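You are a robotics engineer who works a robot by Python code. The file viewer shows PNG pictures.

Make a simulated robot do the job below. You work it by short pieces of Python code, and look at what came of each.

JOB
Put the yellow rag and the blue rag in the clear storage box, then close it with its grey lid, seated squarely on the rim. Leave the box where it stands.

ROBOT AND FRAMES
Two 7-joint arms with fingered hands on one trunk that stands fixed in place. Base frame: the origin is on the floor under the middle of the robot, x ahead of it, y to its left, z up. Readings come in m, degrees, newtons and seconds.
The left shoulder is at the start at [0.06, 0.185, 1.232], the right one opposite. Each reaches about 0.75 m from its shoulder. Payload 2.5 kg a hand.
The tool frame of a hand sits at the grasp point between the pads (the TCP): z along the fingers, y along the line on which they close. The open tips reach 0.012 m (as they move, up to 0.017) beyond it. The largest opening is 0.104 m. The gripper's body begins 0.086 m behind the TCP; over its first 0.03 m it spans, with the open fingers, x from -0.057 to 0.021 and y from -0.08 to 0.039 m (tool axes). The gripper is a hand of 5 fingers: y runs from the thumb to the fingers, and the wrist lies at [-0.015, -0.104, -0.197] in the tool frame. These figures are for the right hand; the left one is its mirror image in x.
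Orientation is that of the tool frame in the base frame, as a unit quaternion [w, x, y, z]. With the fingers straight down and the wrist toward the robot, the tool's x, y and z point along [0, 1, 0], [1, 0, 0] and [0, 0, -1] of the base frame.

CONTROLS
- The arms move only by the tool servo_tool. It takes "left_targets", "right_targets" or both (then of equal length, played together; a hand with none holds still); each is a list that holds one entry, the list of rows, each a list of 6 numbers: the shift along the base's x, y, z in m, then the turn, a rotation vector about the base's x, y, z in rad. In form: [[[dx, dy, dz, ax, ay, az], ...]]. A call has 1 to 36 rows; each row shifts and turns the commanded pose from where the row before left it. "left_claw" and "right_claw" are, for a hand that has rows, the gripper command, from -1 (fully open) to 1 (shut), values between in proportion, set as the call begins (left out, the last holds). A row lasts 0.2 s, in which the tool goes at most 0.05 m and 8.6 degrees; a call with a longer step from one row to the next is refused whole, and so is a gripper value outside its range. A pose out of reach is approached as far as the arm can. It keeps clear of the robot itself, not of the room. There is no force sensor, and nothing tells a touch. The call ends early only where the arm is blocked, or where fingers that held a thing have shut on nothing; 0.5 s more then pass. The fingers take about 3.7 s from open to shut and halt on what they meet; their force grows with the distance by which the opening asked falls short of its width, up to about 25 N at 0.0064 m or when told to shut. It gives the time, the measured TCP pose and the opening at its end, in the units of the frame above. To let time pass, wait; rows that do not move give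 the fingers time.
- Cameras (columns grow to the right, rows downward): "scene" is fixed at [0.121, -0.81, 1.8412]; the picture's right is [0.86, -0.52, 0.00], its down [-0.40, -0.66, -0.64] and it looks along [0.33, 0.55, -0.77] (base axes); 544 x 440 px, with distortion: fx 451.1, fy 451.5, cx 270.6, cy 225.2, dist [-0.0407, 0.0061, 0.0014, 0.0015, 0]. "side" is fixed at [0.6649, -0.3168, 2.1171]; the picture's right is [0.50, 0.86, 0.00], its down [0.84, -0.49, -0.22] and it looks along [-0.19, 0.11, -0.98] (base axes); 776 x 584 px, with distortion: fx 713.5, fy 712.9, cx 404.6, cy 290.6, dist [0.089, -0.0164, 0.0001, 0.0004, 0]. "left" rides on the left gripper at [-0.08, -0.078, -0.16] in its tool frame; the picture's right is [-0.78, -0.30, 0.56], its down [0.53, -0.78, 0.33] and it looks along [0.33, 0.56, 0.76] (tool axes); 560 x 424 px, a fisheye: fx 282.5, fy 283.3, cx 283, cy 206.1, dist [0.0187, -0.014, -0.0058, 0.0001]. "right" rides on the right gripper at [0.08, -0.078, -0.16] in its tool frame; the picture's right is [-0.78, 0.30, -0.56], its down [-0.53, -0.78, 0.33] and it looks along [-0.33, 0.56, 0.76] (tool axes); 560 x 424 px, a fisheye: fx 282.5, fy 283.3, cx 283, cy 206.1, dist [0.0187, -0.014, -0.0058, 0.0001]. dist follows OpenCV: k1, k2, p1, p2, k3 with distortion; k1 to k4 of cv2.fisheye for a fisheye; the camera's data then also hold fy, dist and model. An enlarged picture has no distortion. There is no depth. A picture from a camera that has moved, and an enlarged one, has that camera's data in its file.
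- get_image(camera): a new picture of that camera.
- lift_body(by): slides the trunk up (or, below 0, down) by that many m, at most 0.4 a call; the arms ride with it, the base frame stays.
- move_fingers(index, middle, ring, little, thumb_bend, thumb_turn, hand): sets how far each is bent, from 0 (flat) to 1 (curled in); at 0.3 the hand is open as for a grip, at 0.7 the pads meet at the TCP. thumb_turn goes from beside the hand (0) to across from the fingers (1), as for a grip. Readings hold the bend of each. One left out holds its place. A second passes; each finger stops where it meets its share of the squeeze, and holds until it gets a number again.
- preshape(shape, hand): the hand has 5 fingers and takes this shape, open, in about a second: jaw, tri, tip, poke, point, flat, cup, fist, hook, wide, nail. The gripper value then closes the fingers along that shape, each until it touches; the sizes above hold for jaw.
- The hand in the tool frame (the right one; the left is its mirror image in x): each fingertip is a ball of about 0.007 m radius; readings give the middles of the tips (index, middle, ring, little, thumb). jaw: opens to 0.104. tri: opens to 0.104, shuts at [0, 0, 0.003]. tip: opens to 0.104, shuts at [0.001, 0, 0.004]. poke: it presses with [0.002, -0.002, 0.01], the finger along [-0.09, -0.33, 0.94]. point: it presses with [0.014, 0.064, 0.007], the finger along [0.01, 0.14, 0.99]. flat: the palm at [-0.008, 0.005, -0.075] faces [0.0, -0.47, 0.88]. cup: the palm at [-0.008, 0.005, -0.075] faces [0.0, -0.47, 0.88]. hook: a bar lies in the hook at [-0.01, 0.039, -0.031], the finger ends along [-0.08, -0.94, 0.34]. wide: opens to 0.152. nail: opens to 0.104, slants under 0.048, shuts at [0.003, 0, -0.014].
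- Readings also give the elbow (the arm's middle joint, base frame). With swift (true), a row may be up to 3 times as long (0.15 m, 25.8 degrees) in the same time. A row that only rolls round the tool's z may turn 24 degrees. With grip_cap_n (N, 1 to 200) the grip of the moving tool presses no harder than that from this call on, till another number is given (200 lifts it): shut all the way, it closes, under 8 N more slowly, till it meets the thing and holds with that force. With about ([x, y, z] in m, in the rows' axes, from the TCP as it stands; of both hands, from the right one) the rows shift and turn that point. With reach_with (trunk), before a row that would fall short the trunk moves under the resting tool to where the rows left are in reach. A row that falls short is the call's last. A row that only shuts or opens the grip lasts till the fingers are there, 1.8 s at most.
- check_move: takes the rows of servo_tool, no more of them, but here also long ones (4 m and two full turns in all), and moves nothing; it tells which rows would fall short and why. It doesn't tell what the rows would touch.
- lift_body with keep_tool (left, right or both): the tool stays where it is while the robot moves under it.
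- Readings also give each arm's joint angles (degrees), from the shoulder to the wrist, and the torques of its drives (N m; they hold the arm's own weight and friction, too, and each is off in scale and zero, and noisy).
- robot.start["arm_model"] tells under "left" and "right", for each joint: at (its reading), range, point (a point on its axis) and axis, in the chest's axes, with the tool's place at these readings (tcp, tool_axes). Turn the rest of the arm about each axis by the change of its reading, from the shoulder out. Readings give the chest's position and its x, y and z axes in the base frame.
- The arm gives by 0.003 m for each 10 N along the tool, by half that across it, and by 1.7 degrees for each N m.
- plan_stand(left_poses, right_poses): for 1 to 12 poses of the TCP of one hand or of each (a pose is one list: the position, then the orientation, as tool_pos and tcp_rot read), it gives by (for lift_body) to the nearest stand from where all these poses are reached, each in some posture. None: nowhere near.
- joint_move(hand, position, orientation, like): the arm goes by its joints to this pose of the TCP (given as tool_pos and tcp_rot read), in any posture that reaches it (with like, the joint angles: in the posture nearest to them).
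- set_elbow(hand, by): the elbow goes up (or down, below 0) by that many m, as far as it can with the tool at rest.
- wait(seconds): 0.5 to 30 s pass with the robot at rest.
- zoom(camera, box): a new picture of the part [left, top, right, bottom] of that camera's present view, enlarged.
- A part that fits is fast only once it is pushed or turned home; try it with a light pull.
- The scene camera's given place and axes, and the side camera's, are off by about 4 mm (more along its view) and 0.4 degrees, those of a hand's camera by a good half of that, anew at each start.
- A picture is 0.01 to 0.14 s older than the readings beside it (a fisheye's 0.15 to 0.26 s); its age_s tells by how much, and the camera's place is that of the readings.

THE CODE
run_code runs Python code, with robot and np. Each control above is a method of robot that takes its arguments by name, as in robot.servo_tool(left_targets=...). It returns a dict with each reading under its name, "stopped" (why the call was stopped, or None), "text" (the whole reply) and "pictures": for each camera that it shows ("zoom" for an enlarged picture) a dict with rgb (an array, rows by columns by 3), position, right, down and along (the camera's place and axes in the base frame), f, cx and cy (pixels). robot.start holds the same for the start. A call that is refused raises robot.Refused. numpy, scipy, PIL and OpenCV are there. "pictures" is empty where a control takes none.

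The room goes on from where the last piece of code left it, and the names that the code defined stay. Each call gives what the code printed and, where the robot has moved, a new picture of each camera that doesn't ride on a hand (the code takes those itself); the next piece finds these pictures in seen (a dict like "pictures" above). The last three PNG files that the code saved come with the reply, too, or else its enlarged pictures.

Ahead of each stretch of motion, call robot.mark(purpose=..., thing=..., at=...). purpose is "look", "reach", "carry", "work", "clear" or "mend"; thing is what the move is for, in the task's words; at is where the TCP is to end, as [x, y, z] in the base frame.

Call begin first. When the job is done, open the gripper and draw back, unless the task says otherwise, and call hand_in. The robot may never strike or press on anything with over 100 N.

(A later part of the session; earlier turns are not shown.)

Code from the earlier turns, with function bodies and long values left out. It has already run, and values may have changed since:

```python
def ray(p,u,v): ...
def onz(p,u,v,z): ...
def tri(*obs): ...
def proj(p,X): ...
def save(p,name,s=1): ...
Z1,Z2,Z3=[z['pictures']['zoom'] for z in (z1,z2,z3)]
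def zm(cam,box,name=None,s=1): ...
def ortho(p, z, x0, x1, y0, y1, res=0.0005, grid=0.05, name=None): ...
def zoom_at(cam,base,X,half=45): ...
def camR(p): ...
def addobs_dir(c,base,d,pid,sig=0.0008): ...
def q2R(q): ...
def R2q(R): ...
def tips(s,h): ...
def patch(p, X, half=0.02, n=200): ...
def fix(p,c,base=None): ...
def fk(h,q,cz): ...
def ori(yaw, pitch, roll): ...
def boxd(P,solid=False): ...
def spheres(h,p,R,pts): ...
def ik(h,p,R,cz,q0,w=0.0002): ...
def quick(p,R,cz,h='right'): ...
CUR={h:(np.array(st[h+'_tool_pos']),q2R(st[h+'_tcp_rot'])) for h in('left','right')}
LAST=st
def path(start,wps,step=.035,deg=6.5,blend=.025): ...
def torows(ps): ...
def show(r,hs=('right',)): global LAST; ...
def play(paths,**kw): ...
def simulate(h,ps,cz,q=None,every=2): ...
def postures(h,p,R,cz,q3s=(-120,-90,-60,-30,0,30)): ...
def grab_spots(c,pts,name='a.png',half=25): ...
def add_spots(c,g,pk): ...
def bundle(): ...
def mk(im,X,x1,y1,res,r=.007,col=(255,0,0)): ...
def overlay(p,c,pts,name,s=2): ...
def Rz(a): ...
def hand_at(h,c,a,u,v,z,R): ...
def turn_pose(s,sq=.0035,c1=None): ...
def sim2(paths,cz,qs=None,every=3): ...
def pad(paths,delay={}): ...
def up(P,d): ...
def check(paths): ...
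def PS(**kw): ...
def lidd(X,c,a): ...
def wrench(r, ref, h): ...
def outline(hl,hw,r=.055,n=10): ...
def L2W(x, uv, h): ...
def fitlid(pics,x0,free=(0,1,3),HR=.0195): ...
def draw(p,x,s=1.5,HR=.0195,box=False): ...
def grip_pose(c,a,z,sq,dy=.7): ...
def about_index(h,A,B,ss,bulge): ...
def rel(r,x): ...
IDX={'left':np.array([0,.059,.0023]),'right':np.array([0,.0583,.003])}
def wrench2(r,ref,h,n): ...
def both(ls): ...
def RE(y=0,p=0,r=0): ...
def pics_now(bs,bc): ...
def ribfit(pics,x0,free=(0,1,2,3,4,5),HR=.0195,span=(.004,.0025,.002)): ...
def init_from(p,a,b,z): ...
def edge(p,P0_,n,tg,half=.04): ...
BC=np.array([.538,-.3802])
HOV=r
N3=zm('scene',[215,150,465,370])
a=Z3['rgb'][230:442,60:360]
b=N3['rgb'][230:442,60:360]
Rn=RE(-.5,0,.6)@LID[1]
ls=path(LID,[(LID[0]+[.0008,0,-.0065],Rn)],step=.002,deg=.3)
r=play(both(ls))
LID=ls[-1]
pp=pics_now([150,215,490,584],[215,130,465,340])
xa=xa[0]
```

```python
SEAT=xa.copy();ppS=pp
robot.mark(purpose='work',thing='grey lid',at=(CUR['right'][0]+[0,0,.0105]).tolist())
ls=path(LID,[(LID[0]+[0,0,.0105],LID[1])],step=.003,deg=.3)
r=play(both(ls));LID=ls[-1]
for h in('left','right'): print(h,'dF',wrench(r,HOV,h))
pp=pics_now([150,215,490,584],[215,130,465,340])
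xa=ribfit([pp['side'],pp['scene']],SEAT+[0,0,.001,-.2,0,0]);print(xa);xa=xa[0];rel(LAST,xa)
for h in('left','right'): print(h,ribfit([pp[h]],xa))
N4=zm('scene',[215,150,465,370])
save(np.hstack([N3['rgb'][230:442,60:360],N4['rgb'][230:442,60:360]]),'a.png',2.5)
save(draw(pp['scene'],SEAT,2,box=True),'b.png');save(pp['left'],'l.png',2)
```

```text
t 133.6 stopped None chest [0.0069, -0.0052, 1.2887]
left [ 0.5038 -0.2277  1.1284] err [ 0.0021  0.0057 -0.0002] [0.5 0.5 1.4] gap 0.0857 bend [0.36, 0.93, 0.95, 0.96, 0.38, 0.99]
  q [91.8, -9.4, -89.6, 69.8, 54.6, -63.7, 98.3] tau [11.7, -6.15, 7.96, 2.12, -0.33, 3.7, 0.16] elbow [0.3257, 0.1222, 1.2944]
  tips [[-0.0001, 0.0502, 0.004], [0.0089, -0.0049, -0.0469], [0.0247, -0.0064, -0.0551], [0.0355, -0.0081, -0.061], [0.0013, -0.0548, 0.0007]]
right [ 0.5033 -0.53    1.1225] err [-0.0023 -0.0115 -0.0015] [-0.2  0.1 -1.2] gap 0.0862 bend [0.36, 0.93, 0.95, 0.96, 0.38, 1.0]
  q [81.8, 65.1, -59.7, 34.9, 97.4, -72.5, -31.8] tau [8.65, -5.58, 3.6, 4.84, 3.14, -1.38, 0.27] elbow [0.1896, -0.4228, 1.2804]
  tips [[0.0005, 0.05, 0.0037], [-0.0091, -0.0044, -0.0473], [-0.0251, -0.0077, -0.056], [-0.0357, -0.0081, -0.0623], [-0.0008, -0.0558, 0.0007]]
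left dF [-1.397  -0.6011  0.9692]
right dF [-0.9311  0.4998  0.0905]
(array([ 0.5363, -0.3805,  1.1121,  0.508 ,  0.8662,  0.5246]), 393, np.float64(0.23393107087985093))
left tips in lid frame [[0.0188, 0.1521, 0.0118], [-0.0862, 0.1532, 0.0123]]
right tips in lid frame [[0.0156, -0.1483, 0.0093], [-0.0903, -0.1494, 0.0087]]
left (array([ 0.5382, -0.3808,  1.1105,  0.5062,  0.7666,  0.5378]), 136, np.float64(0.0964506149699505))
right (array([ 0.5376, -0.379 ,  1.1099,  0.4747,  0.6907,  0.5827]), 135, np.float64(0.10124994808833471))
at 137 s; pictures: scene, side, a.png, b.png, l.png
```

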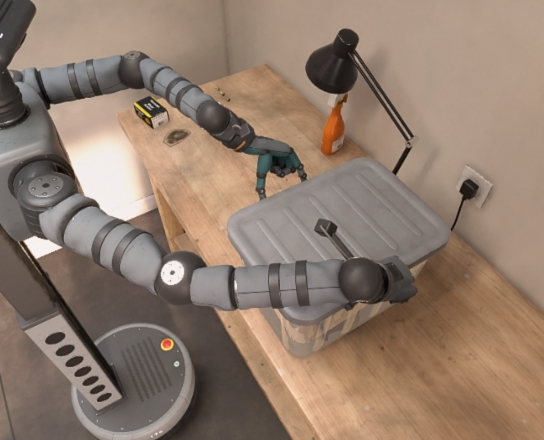

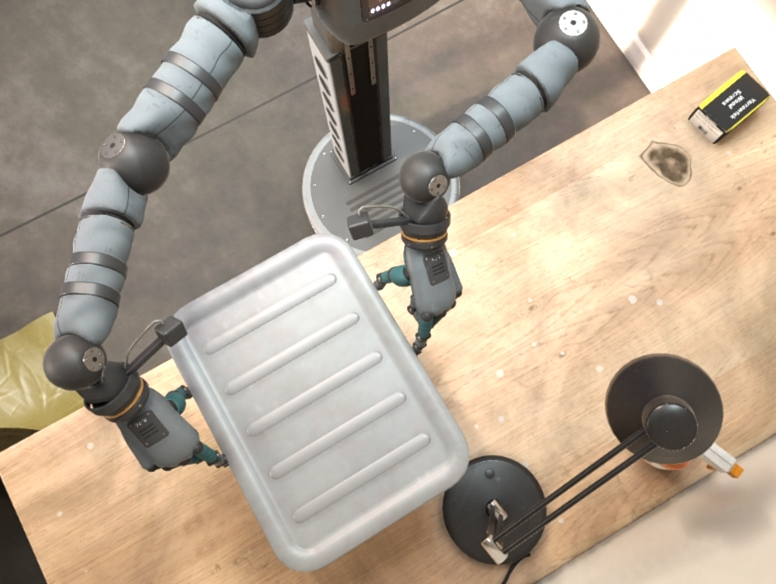

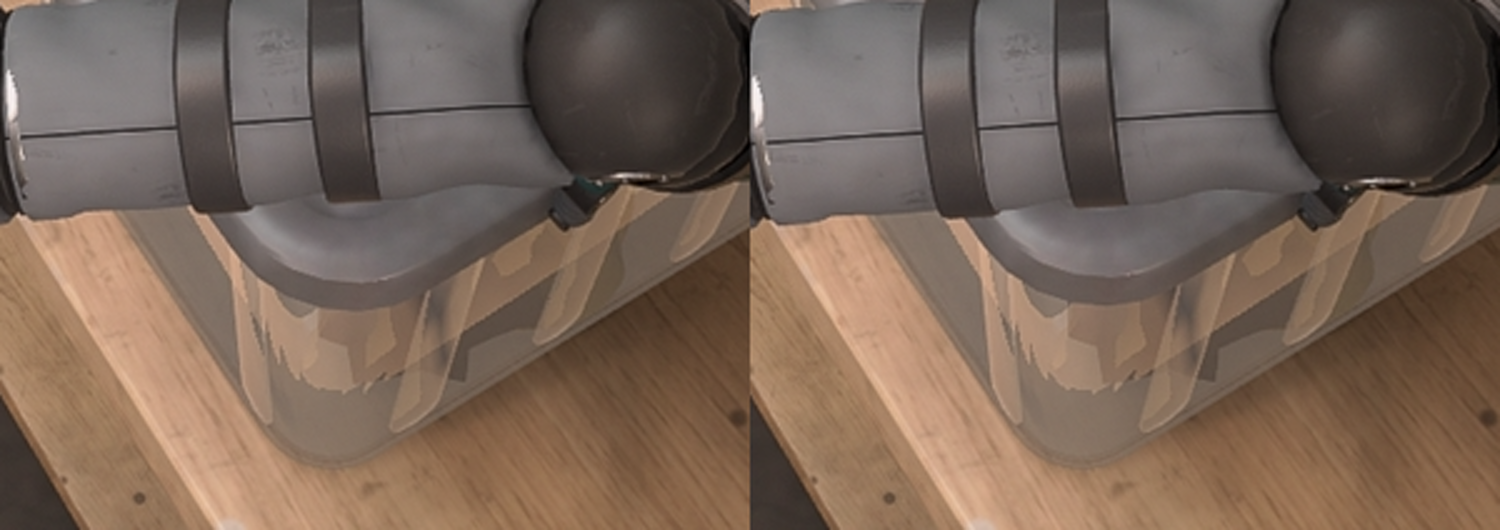

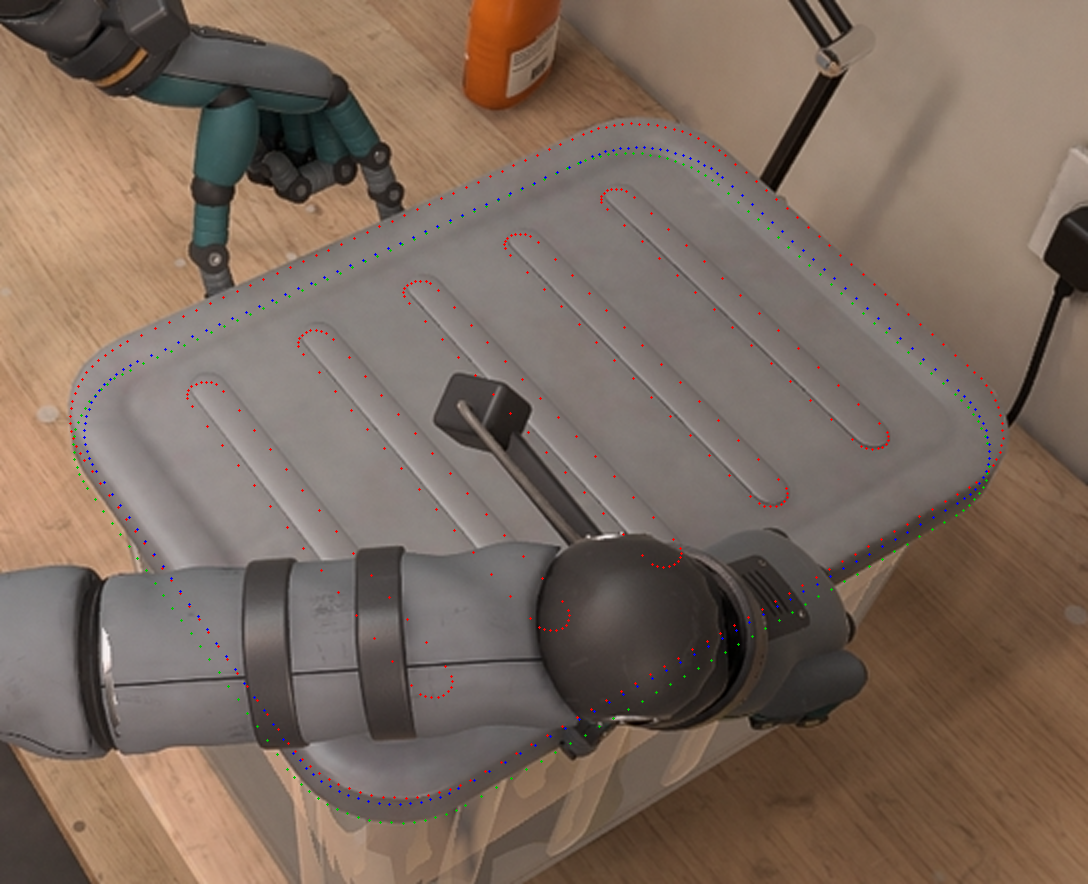

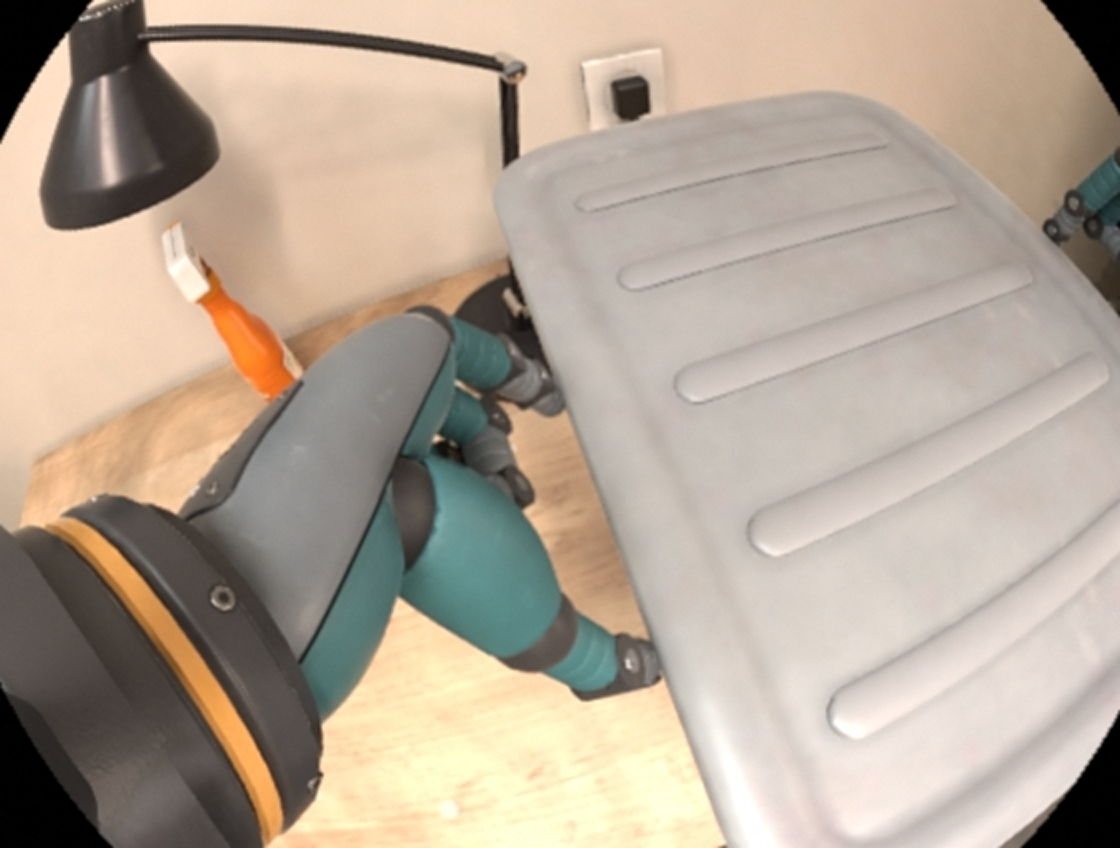

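```python
Rn=RE(-.52,-.62,-.66)@LID[1]
robot.mark(purpose='carry',thing='grey lid',at=(CUR['right'][0]+[0,0,-.005]).tolist())
ls=path(LID,[(LID[0]+[.0016,.0003,-.001],Rn),(LID[0]+[.0016,.0003,-.0068],Rn)],step=.002,deg=.4,blend=.0004)
r=play(both(ls));LID=ls[-1]
for h in('left','right'): print(h,'dF',wrench(r,HOV,h))
pp=pics_now([150,215,490,584],[215,130,465,340])
xa=ribfit([pp['side'],pp['scene']],[*BC,1.1075,0.1,0.2,-.1]);print(xa);xa=xa[0];rel(LAST,xa)
for h in('left','right'): print(h,ribfit([pp[h]],xa))
save(draw(pp['side'],xa,box=True),'a.png');save(draw(pp['scene'],xa,2,box=True),'b.png')
```

```text
t 140.0 stopped None chest [0.005, -0.0038, 1.2886]
left [ 0.5061 -0.2272  1.1229] err [0.0016 0.0053 0.0032] [ 0.7 -0.   1.2] gap 0.0861 bend [0.36, 0.93, 0.95, 0.96, 0.38, 0.99]
  q [90.6, -8.6, -90.3, 70.3, 52.6, -61.9, 98.6] tau [10.42, -5.21, 6.76, 2.0, -0.26, 3.19, 0.2] elbow [0.3242, 0.1285, 1.2931]
  tips [[-0.0006, 0.0497, 0.0045], [0.0089, -0.0049, -0.0469], [0.0247, -0.0064, -0.0551], [0.0355, -0.0081, -0.061], [0.0001, -0.0564, 0.0]]
right [ 0.5034 -0.5282  1.1183] err [-0.0024 -0.0105 -0.0001] [-0.2  0.2 -0.9] gap 0.0859 bend [0.36, 0.93, 0.95, 0.96, 0.38, 1.0]
  q [79.4, 66.8, -59.4, 38.8, 98.1, -70.2, -30.1] tau [7.54, -6.2, 2.96, 4.49, 2.95, -1.41, 0.2] elbow [0.1831, -0.4238, 1.2753]
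  tips [[0.0008, 0.0507, 0.0042], [-0.0091, -0.0044, -0.0473], [-0.0251, -0.0077, -0.056], [-0.0357, -0.0081, -0.0623], [-0.0021, -0.0554, 0.0004]]
left dF [-0.5255  0.3967 -1.3632]
right dF [ 0.4172  0.3327 -2.4195]
(array([ 0.5372, -0.38  ,  1.1077,  0.1585,  0.2298, -0.1545]), 394, np.float64(0.22939550195537425))
left tips in lid frame [[0.0191, 0.1507, 0.013], [-0.0871, 0.1524, 0.014]]
right tips in lid frame [[0.0166, -0.147, 0.0075], [-0.0896, -0.1498, 0.0078]]
left (array([ 0.5381, -0.3813,  1.1054,  0.1699,  0.1634, -0.1591]), 136, np.float64(0.0948819942371944))
right (array([ 0.5386, -0.3778,  1.1066,  0.075 ,  0.0568, -0.0669]), 134, np.float64(0.10475297235630252))
at 142 s; pictures: scene, side, a.png, b.png
```

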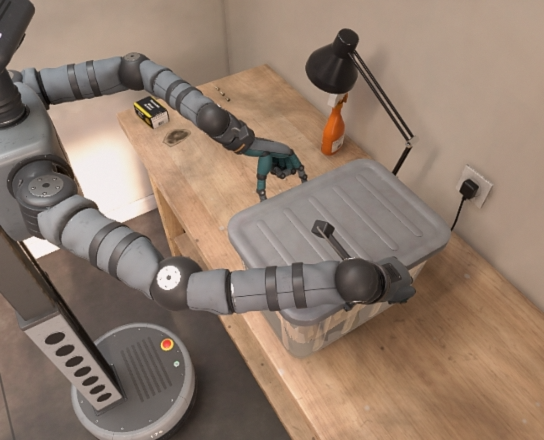

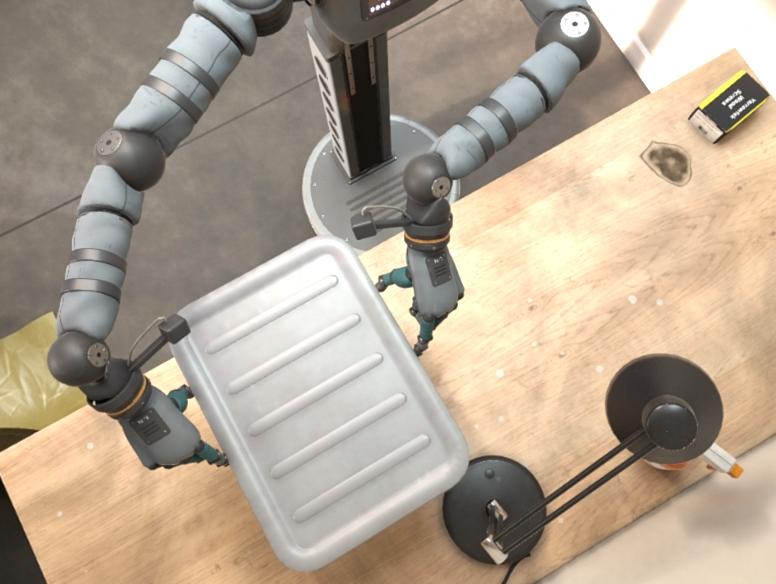

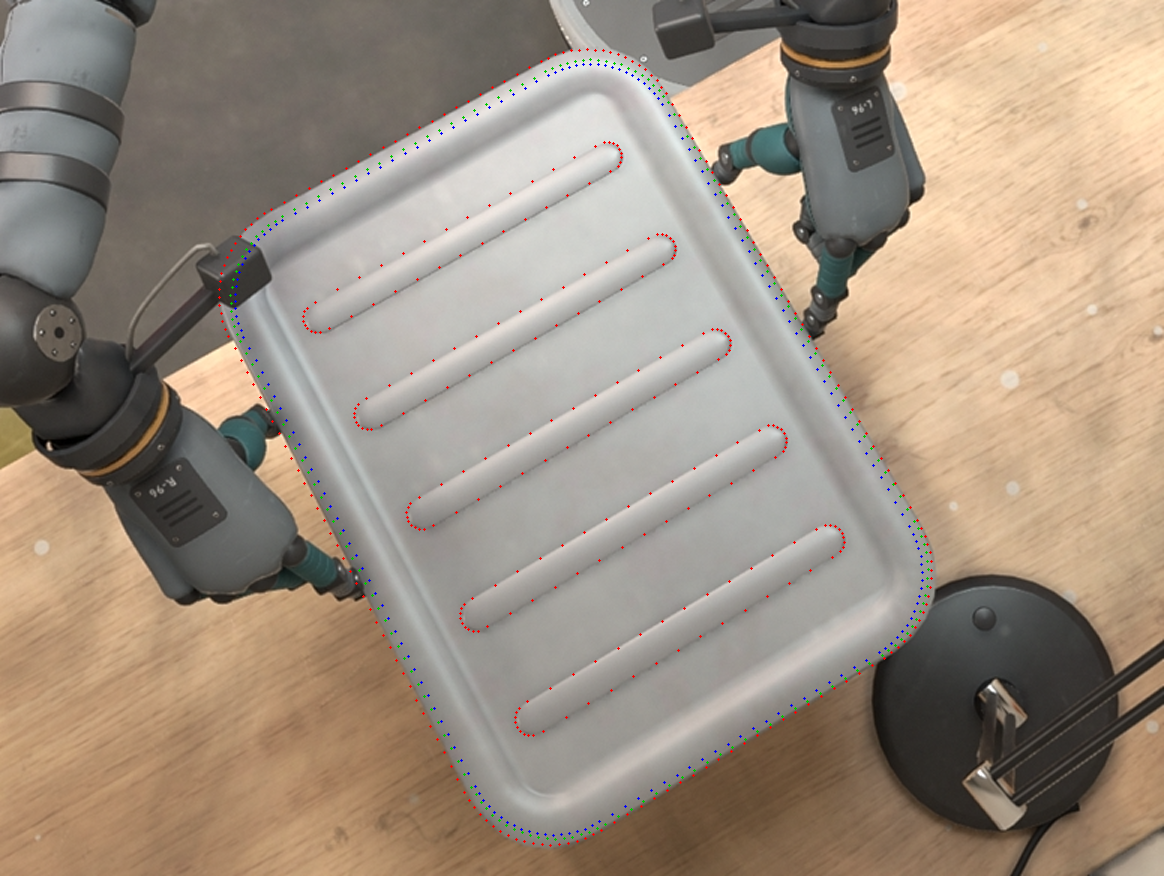

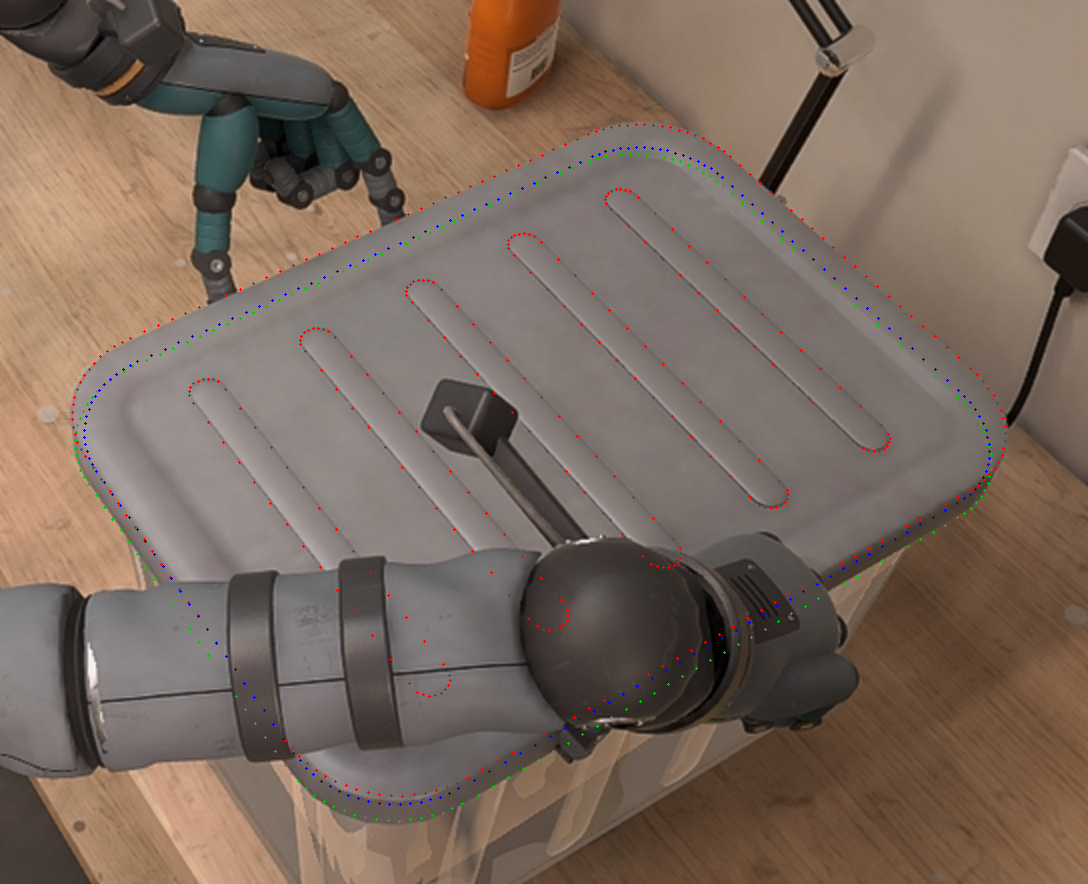

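```python
SEAT=xa.copy()
PR={'left':ori(0,.3,-28),'right':ori(0,.5,7)}
def top_pose(h,z): 
    X=np.array([BC[0]+(.025 if h=='left' else .03),BC[1]+(.132+.003 if h=='left' else -.132+.004),z]);return (X-PR[h]@IDX[h],PR[h])
ZB=1.1063+.026+.007
rel1=pad({h:path(CUR[h],[up(CUR[h],[0,sg*.0145,.002])],step=.004) for h,sg in(('left',1),('right',-1))})
rel2=pad({h:path(rel1[h][-1],[up(rel1[h][-1],[0,0,.032]),top_pose(h,ZB+.011),top_pose(h,ZB+.004)],step=.011,blend=.005) for h in PR})
mv={h:rel1[h]+rel2[h][1:] for h in PR}
c=check({h:mv[h][::2]+[mv[h][-1],top_pose(h,ZB-.018)] for h in PR});print(len(mv['left']),c);assert 'every row' in c
robot.mark(purpose='reach',thing='grey lid',at=top_pose('right',ZB)[0].tolist())
r=play(mv,left_claw=-1,right_claw=-1);FREE=r
pp=pics_now([150,215,490,584],[215,130,465,340])
xa=ribfit([pp['side'],pp['scene']],SEAT);print(xa);xa=xa[0];rel(LAST,xa)
save(pp['side'],'a.png',1.5);save(pp['left'],'l.png',2);save(pp['right'],'r.png',2)
```

```text
16 every row is in reach
left fingertips at the last pose, as now bent (base frame): [[0.552, -0.245, 1.12], [0.498, -0.213, 1.161], [0.495, -0.195, 1.161], [0.494, -0.183, 1.161], [0.446, -0.244, 1.123]]
right fingertips at the last pose, as now bent (base frame): [[0.558, -0.508, 1.121], [0.505, -0.524, 1.17], [0.502, -0.54, 1.177], [0.501, -0.552, 1.182], [0.453, -0.511, 1.123]]
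t 147.9 stopped None chest [0.0051, -0.0031, 1.2929]
left [ 0.5039 -0.2465  1.1465] err [-0.0001 -0.0022  0.0014] [ 0.2 -0.   0. ] gap 0.095 bend [0.32, 0.93, 0.95, 0.96, 0.34, 0.97]
  q [92.1, -12.5, -87.7, 65.2, 55.5, -62.4, 95.7] tau [10.81, 0.54, 5.03, -0.68, -0.59, 0.55, -0.03] elbow [0.3194, 0.107, 1.3028]
  tips [[0.0002, 0.0537, 0.0039], [0.0089, -0.0049, -0.0469], [0.0247, -0.0064, -0.0551], [0.0355, -0.0081, -0.061], [-0.0004, -0.0583, 0.0015]]
right [ 0.5093 -0.5084  1.1477] err [-0.0004  0.0001  0.0019] [ 0.2 -0.1  0.3] gap 0.0989 bend [0.3, 0.93, 0.95, 0.96, 0.33, 0.97]
  q [82.0, 68.2, -60.3, 47.9, 93.0, -71.7, -21.9] tau [8.03, 0.3, 3.49, 0.93, 0.42, 0.55, -0.04] elbow [0.1756, -0.4287, 1.2868]
  tips [[-0.0004, 0.0587, 0.0018], [-0.0091, -0.0044, -0.0473], [-0.0251, -0.0077, -0.056], [-0.0357, -0.0081, -0.0623], [-0.0001, -0.0592, 0.0017]]
(array([ 0.5364, -0.3799,  1.1077,  0.63  ,  0.2434, -0.2117]), 354, np.float64(0.2920383623808585))
left tips in lid frame [[0.0225, 0.1315, 0.0361], [-0.0895, 0.133, 0.0375]]
right tips in lid frame [[0.03, -0.1289, 0.0384], [-0.0879, -0.1278, 0.0369]]
at 149 s; pictures: scene, side, a.png, l.png, r.png
```

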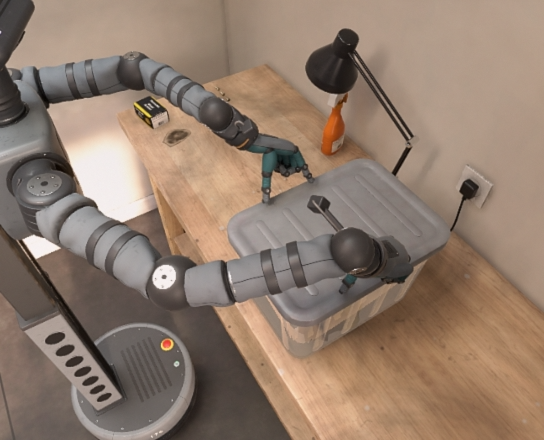

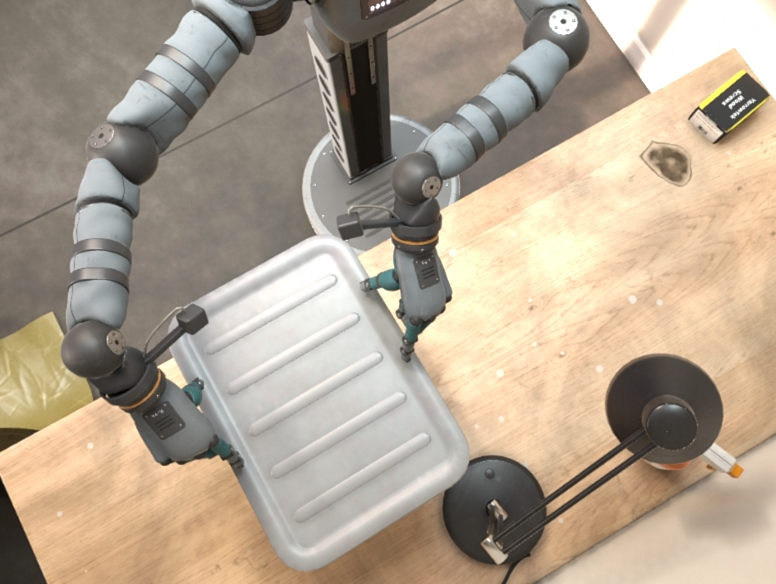

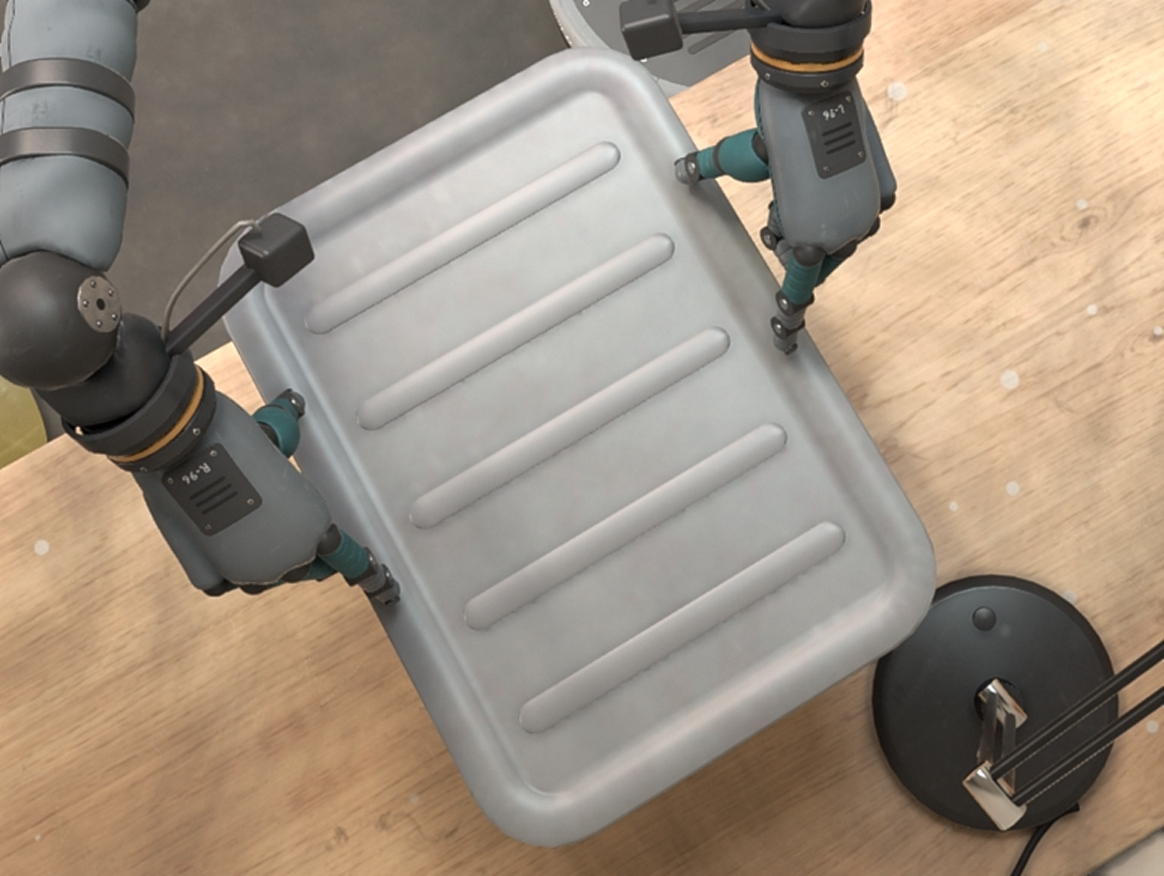

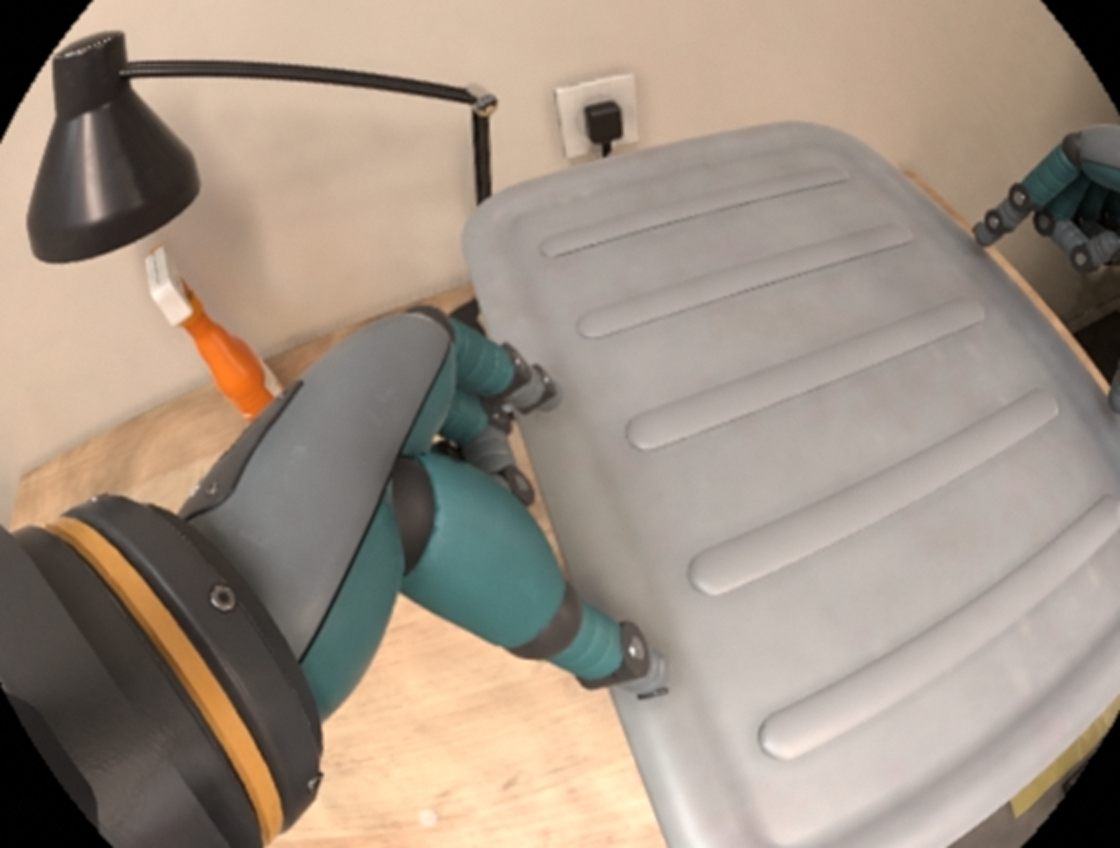

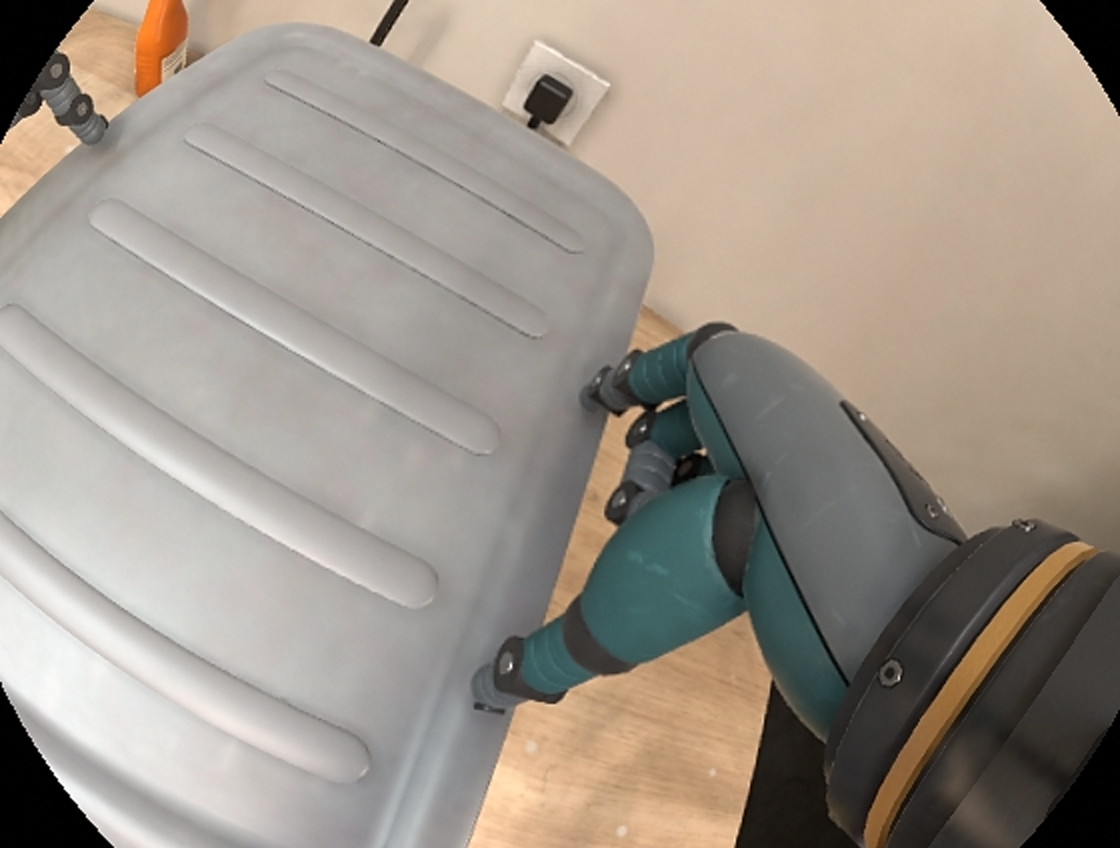

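```python
SEAT=xa.copy()
mv=pad({h:path(CUR[h],[up(CUR[h],[0,-.001 if h=='right' else 0,-.0175])],step=.004) for h in PR})
robot.mark(purpose='work',thing='grey lid',at=mv['right'][-1][0].tolist())
r=play(mv)
for h in('left','right'): print(h,'dF',wrench(r,FREE,h))
pp=pics_now([150,215,490,584],[215,130,465,340])
xa=ribfit([pp['side'],pp['scene']],SEAT);print(xa);xa=xa[0];rel(LAST,xa)
save(draw(pp['scene'],SEAT,2),'b.png')
```

```text
t 151.9 stopped None chest [0.0038, -0.0016, 1.2921]
left [ 0.5038 -0.2448  1.1364] err [-0.0002 -0.0005  0.0088] [-0.6  0.2  0. ] gap 0.0926 bend [0.3, 0.93, 0.95, 0.96, 0.34, 0.96]
  q [90.3, -12.4, -88.1, 64.6, 54.4, -60.9, 95.7] tau [4.29, -1.17, -0.13, -0.27, 0.39, -0.8, -0.51] elbow [0.3177, 0.1066, 1.2944]
  tips [[-0.0009, 0.0595, 0.0019], [0.0089, -0.0049, -0.0469], [0.0247, -0.0064, -0.0551], [0.0355, -0.0081, -0.061], [-0.003, -0.0609, 0.0013]]
right [ 0.5095 -0.5078  1.1366] err [-0.0002  0.0017  0.0083] [0.3 0.2 0.3] gap 0.0966 bend [0.31, 0.93, 0.95, 0.96, 0.29, 0.97]
  q [80.2, 67.3, -59.9, 46.1, 93.7, -70.5, -23.3] tau [2.67, 0.38, -0.26, -0.23, -0.44, -0.73, -0.25] elbow [0.1818, -0.4282, 1.2796]
  tips [[-0.0004, 0.0587, 0.0018], [-0.0091, -0.0044, -0.0473], [-0.0251, -0.0077, -0.056], [-0.0357, -0.0081, -0.0623], [-0.0008, -0.0595, 0.0009]]
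left dF [  3.5368  -2.3656 -13.87  ]
right dF [  0.177    0.19   -10.1018]
(array([ 0.5362, -0.3799,  1.1076,  0.6149,  0.2385, -0.2013]), 366, np.float64(0.28858268287254574))
left tips in lid frame [[0.0284, 0.1331, 0.0282], [-0.092, 0.1325, 0.0291]]
right tips in lid frame [[0.0305, -0.1283, 0.0272], [-0.0877, -0.128, 0.0268]]
at 153 s; pictures: scene, side, b.png
```

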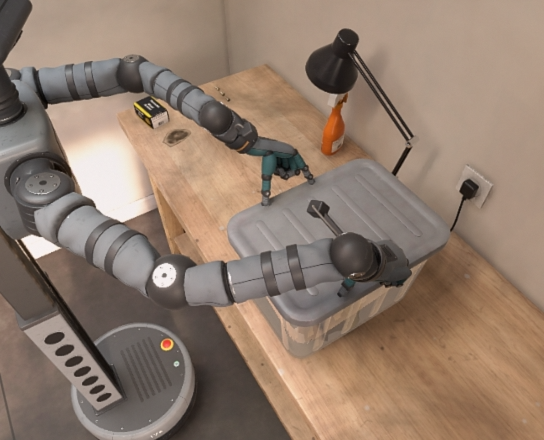

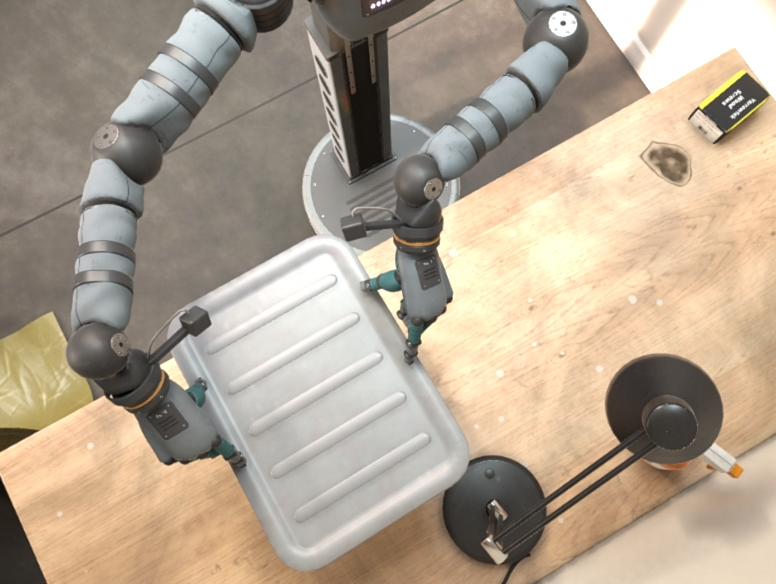

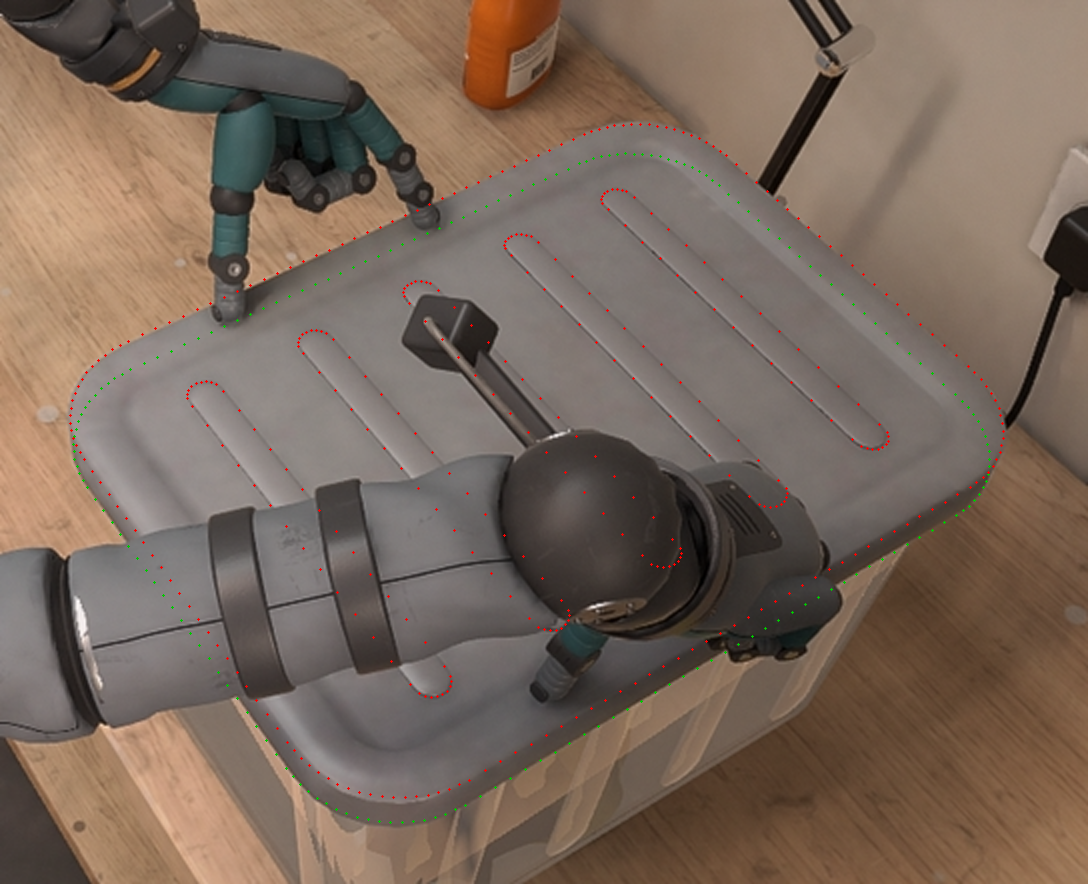

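```python
mv=pad({h:path(CUR[h],[up(CUR[h],[0,0,-.0085 if h=='right' else -.007])],step=.003) for h in PR})
r=play(mv)
for h in('left','right'): print(h,'dF',wrench(r,FREE,h))
pp=pics_now([150,215,490,584],[215,130,465,340])
xa=ribfit([pp['side'],pp['scene']],SEAT);print(xa);xa=xa[0];rel(LAST,xa)
save(draw(pp['scene'],SEAT,2),'b.png')
```

```text
t 154.3 stopped None chest [-0.0006, -0.0002, 1.2932]
left [ 0.5033 -0.2448  1.1366] err [-0.0007 -0.0005  0.016 ] [-1.  -1.2 -0.2] gap 0.0972 bend [0.33, 0.93, 0.95, 0.96, 0.33, 0.83]
  q [89.9, -12.2, -88.6, 65.2, 52.5, -60.1, 96.8] tau [0.33, 0.51, -2.17, -0.72, 1.59, -2.09, -0.57] elbow [0.3227, 0.1102, 1.2931]
  tips [[-0.002, 0.0545, 0.0036], [0.0089, -0.0049, -0.0469], [0.0247, -0.0064, -0.0551], [0.0355, -0.0081, -0.061], [-0.0041, -0.0599, 0.0]]
right [ 0.5108 -0.5068  1.1365] err [0.0011 0.0027 0.0167] [ 0.4 -0.7  0.4] gap 0.0916 bend [0.34, 0.93, 0.95, 0.96, 0.33, 0.98]
  q [79.8, 66.8, -59.5, 45.4, 94.0, -69.6, -24.0] tau [-3.26, -0.99, -4.01, -1.0, -1.2, -2.16, -0.18] elbow [0.1799, -0.4273, 1.2767]
  tips [[0.0001, 0.0532, 0.0042], [-0.0091, -0.0044, -0.0473], [-0.0251, -0.0077, -0.056], [-0.0357, -0.0081, -0.0623], [-0.0001, -0.0616, 0.0011]]
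left dF [  1.9682   0.4056 -20.3043]
right dF [  1.4436   1.5067 -21.3087]
(array([ 0.5362, -0.3798,  1.1075,  0.6017,  0.2011, -0.1698]), 368, np.float64(0.2894760648499625))
left tips in lid frame [[0.0229, 0.1311, 0.0288], [-0.0915, 0.1323, 0.0295]]
right tips in lid frame [[0.0265, -0.1264, 0.0257], [-0.0884, -0.1265, 0.0258]]
at 156 s; pictures: scene, side, b.png
```

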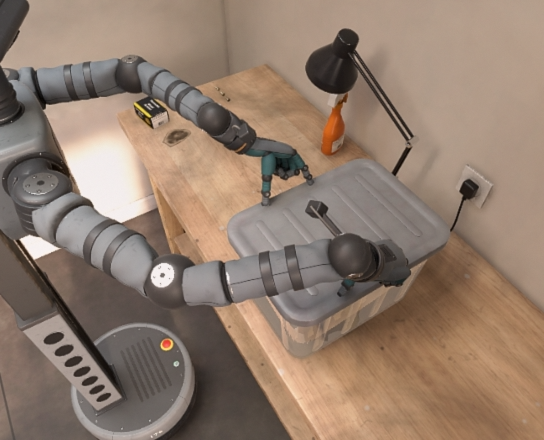

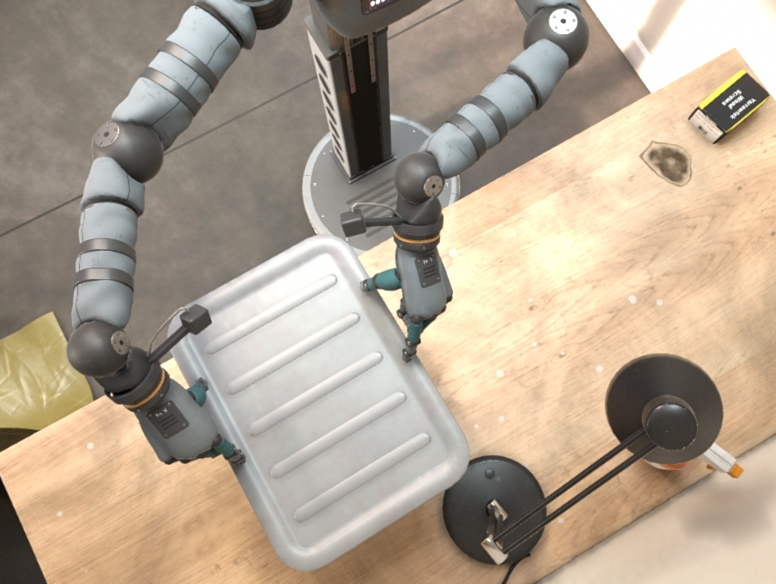

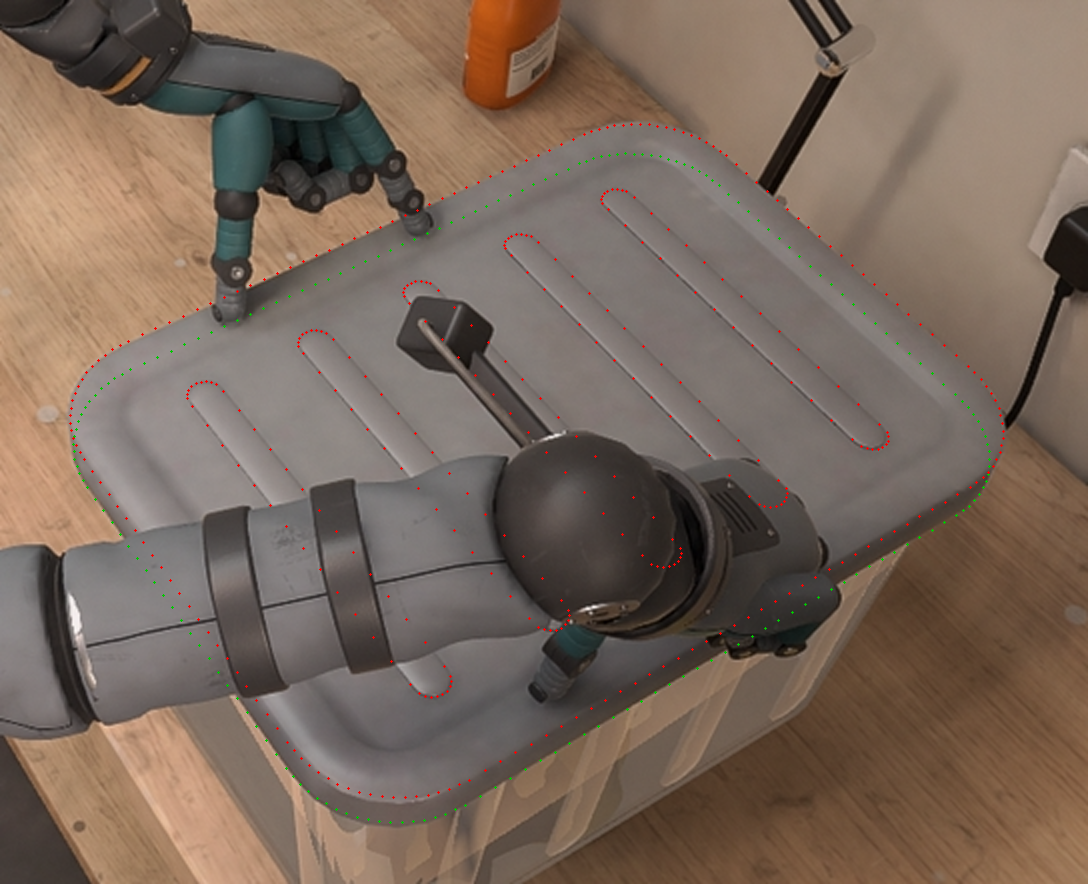

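```python
END={'left':(np.array([.43,-.03,1.25]),ori(-10,10,-18)),'right':(np.array([.39,-.56,1.28]),ori(-10,25,7))}
mv=pad({h:path(CUR[h],[up(CUR[h],[0,0,.06]),END[h]],step=.025,blend=.012) for h in END})
c=check(mv);print(c);assert 'every row' in c
robot.mark(purpose='clear',thing='grey lid',at=END['right'][0].tolist())
r=play(mv,left_claw=-1,right_claw=-1)
pp=pics_now([150,215,490,584],[215,130,465,370])
xa=ribfit([pp['side'],pp['scene']],SEAT);print(xa);xa=xa[0]
save(draw(pp['side'],xa,box=True),'a.png');save(pp['scene'],'b.png',2);save(pp['left'],'l.png',2)
```

```text
every row is in reach
left fingertips at the last pose, as now bent (base frame): [[0.482, -0.037, 1.257], [0.42, -0.005, 1.291], [0.419, 0.013, 1.293], [0.419, 0.026, 1.295], [0.369, -0.025, 1.242]]
right fingertips at the last pose, as now bent (base frame): [[0.439, -0.571, 1.3], [0.364, -0.57, 1.32], [0.354, -0.585, 1.325], [0.349, -0.596, 1.329], [0.337, -0.548, 1.255]]
t 162.0 stopped None chest [0.003, -0.0037, 1.2899]
left [ 0.4273 -0.0284  1.2511] err [-0.0027  0.0016  0.0011] [-0.   0.4 -0.1] gap 0.0983 bend [0.3, 0.93, 0.95, 0.96, 0.34, 0.97]
  q [107.0, 33.0, -78.9, 120.0, 68.5, -77.6, 89.3] tau [8.36, 0.58, 5.39, -1.9, -0.76, 0.46, -0.02] elbow [0.2858, 0.3138, 1.3631]
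  tips [[-0.0001, 0.0583, 0.0021], [0.0089, -0.0049, -0.0469], [0.0247, -0.0064, -0.0551], [0.0355, -0.0081, -0.061], [-0.0003, -0.0591, 0.0022]]
right [ 0.3887 -0.5608  1.2798] err [-0.0013 -0.0008 -0.0002] [-0.   0.3 -0.3] gap 0.1038 bend [0.3, 0.93, 0.95, 0.96, 0.3, 0.97]
  q [87.6, 106.2, -61.1, 83.6, 104.9, -56.6, -10.0] tau [1.89, -0.51, 4.87, -0.13, 0.22, 0.93, 0.03] elbow [0.0037, -0.4479, 1.301]
  tips [[-0.0003, 0.0577, 0.0011], [-0.0091, -0.0044, -0.0473], [-0.0251, -0.0077, -0.056], [-0.0357, -0.0081, -0.0623], [0.0009, -0.0598, 0.0022]]
(array([ 0.5362, -0.3796,  1.1076,  0.6382,  0.1971, -0.1405]), 369, np.float64(0.28423147711582886))
at 162 s; pictures: scene, side, a.png, b.png, l.png
```

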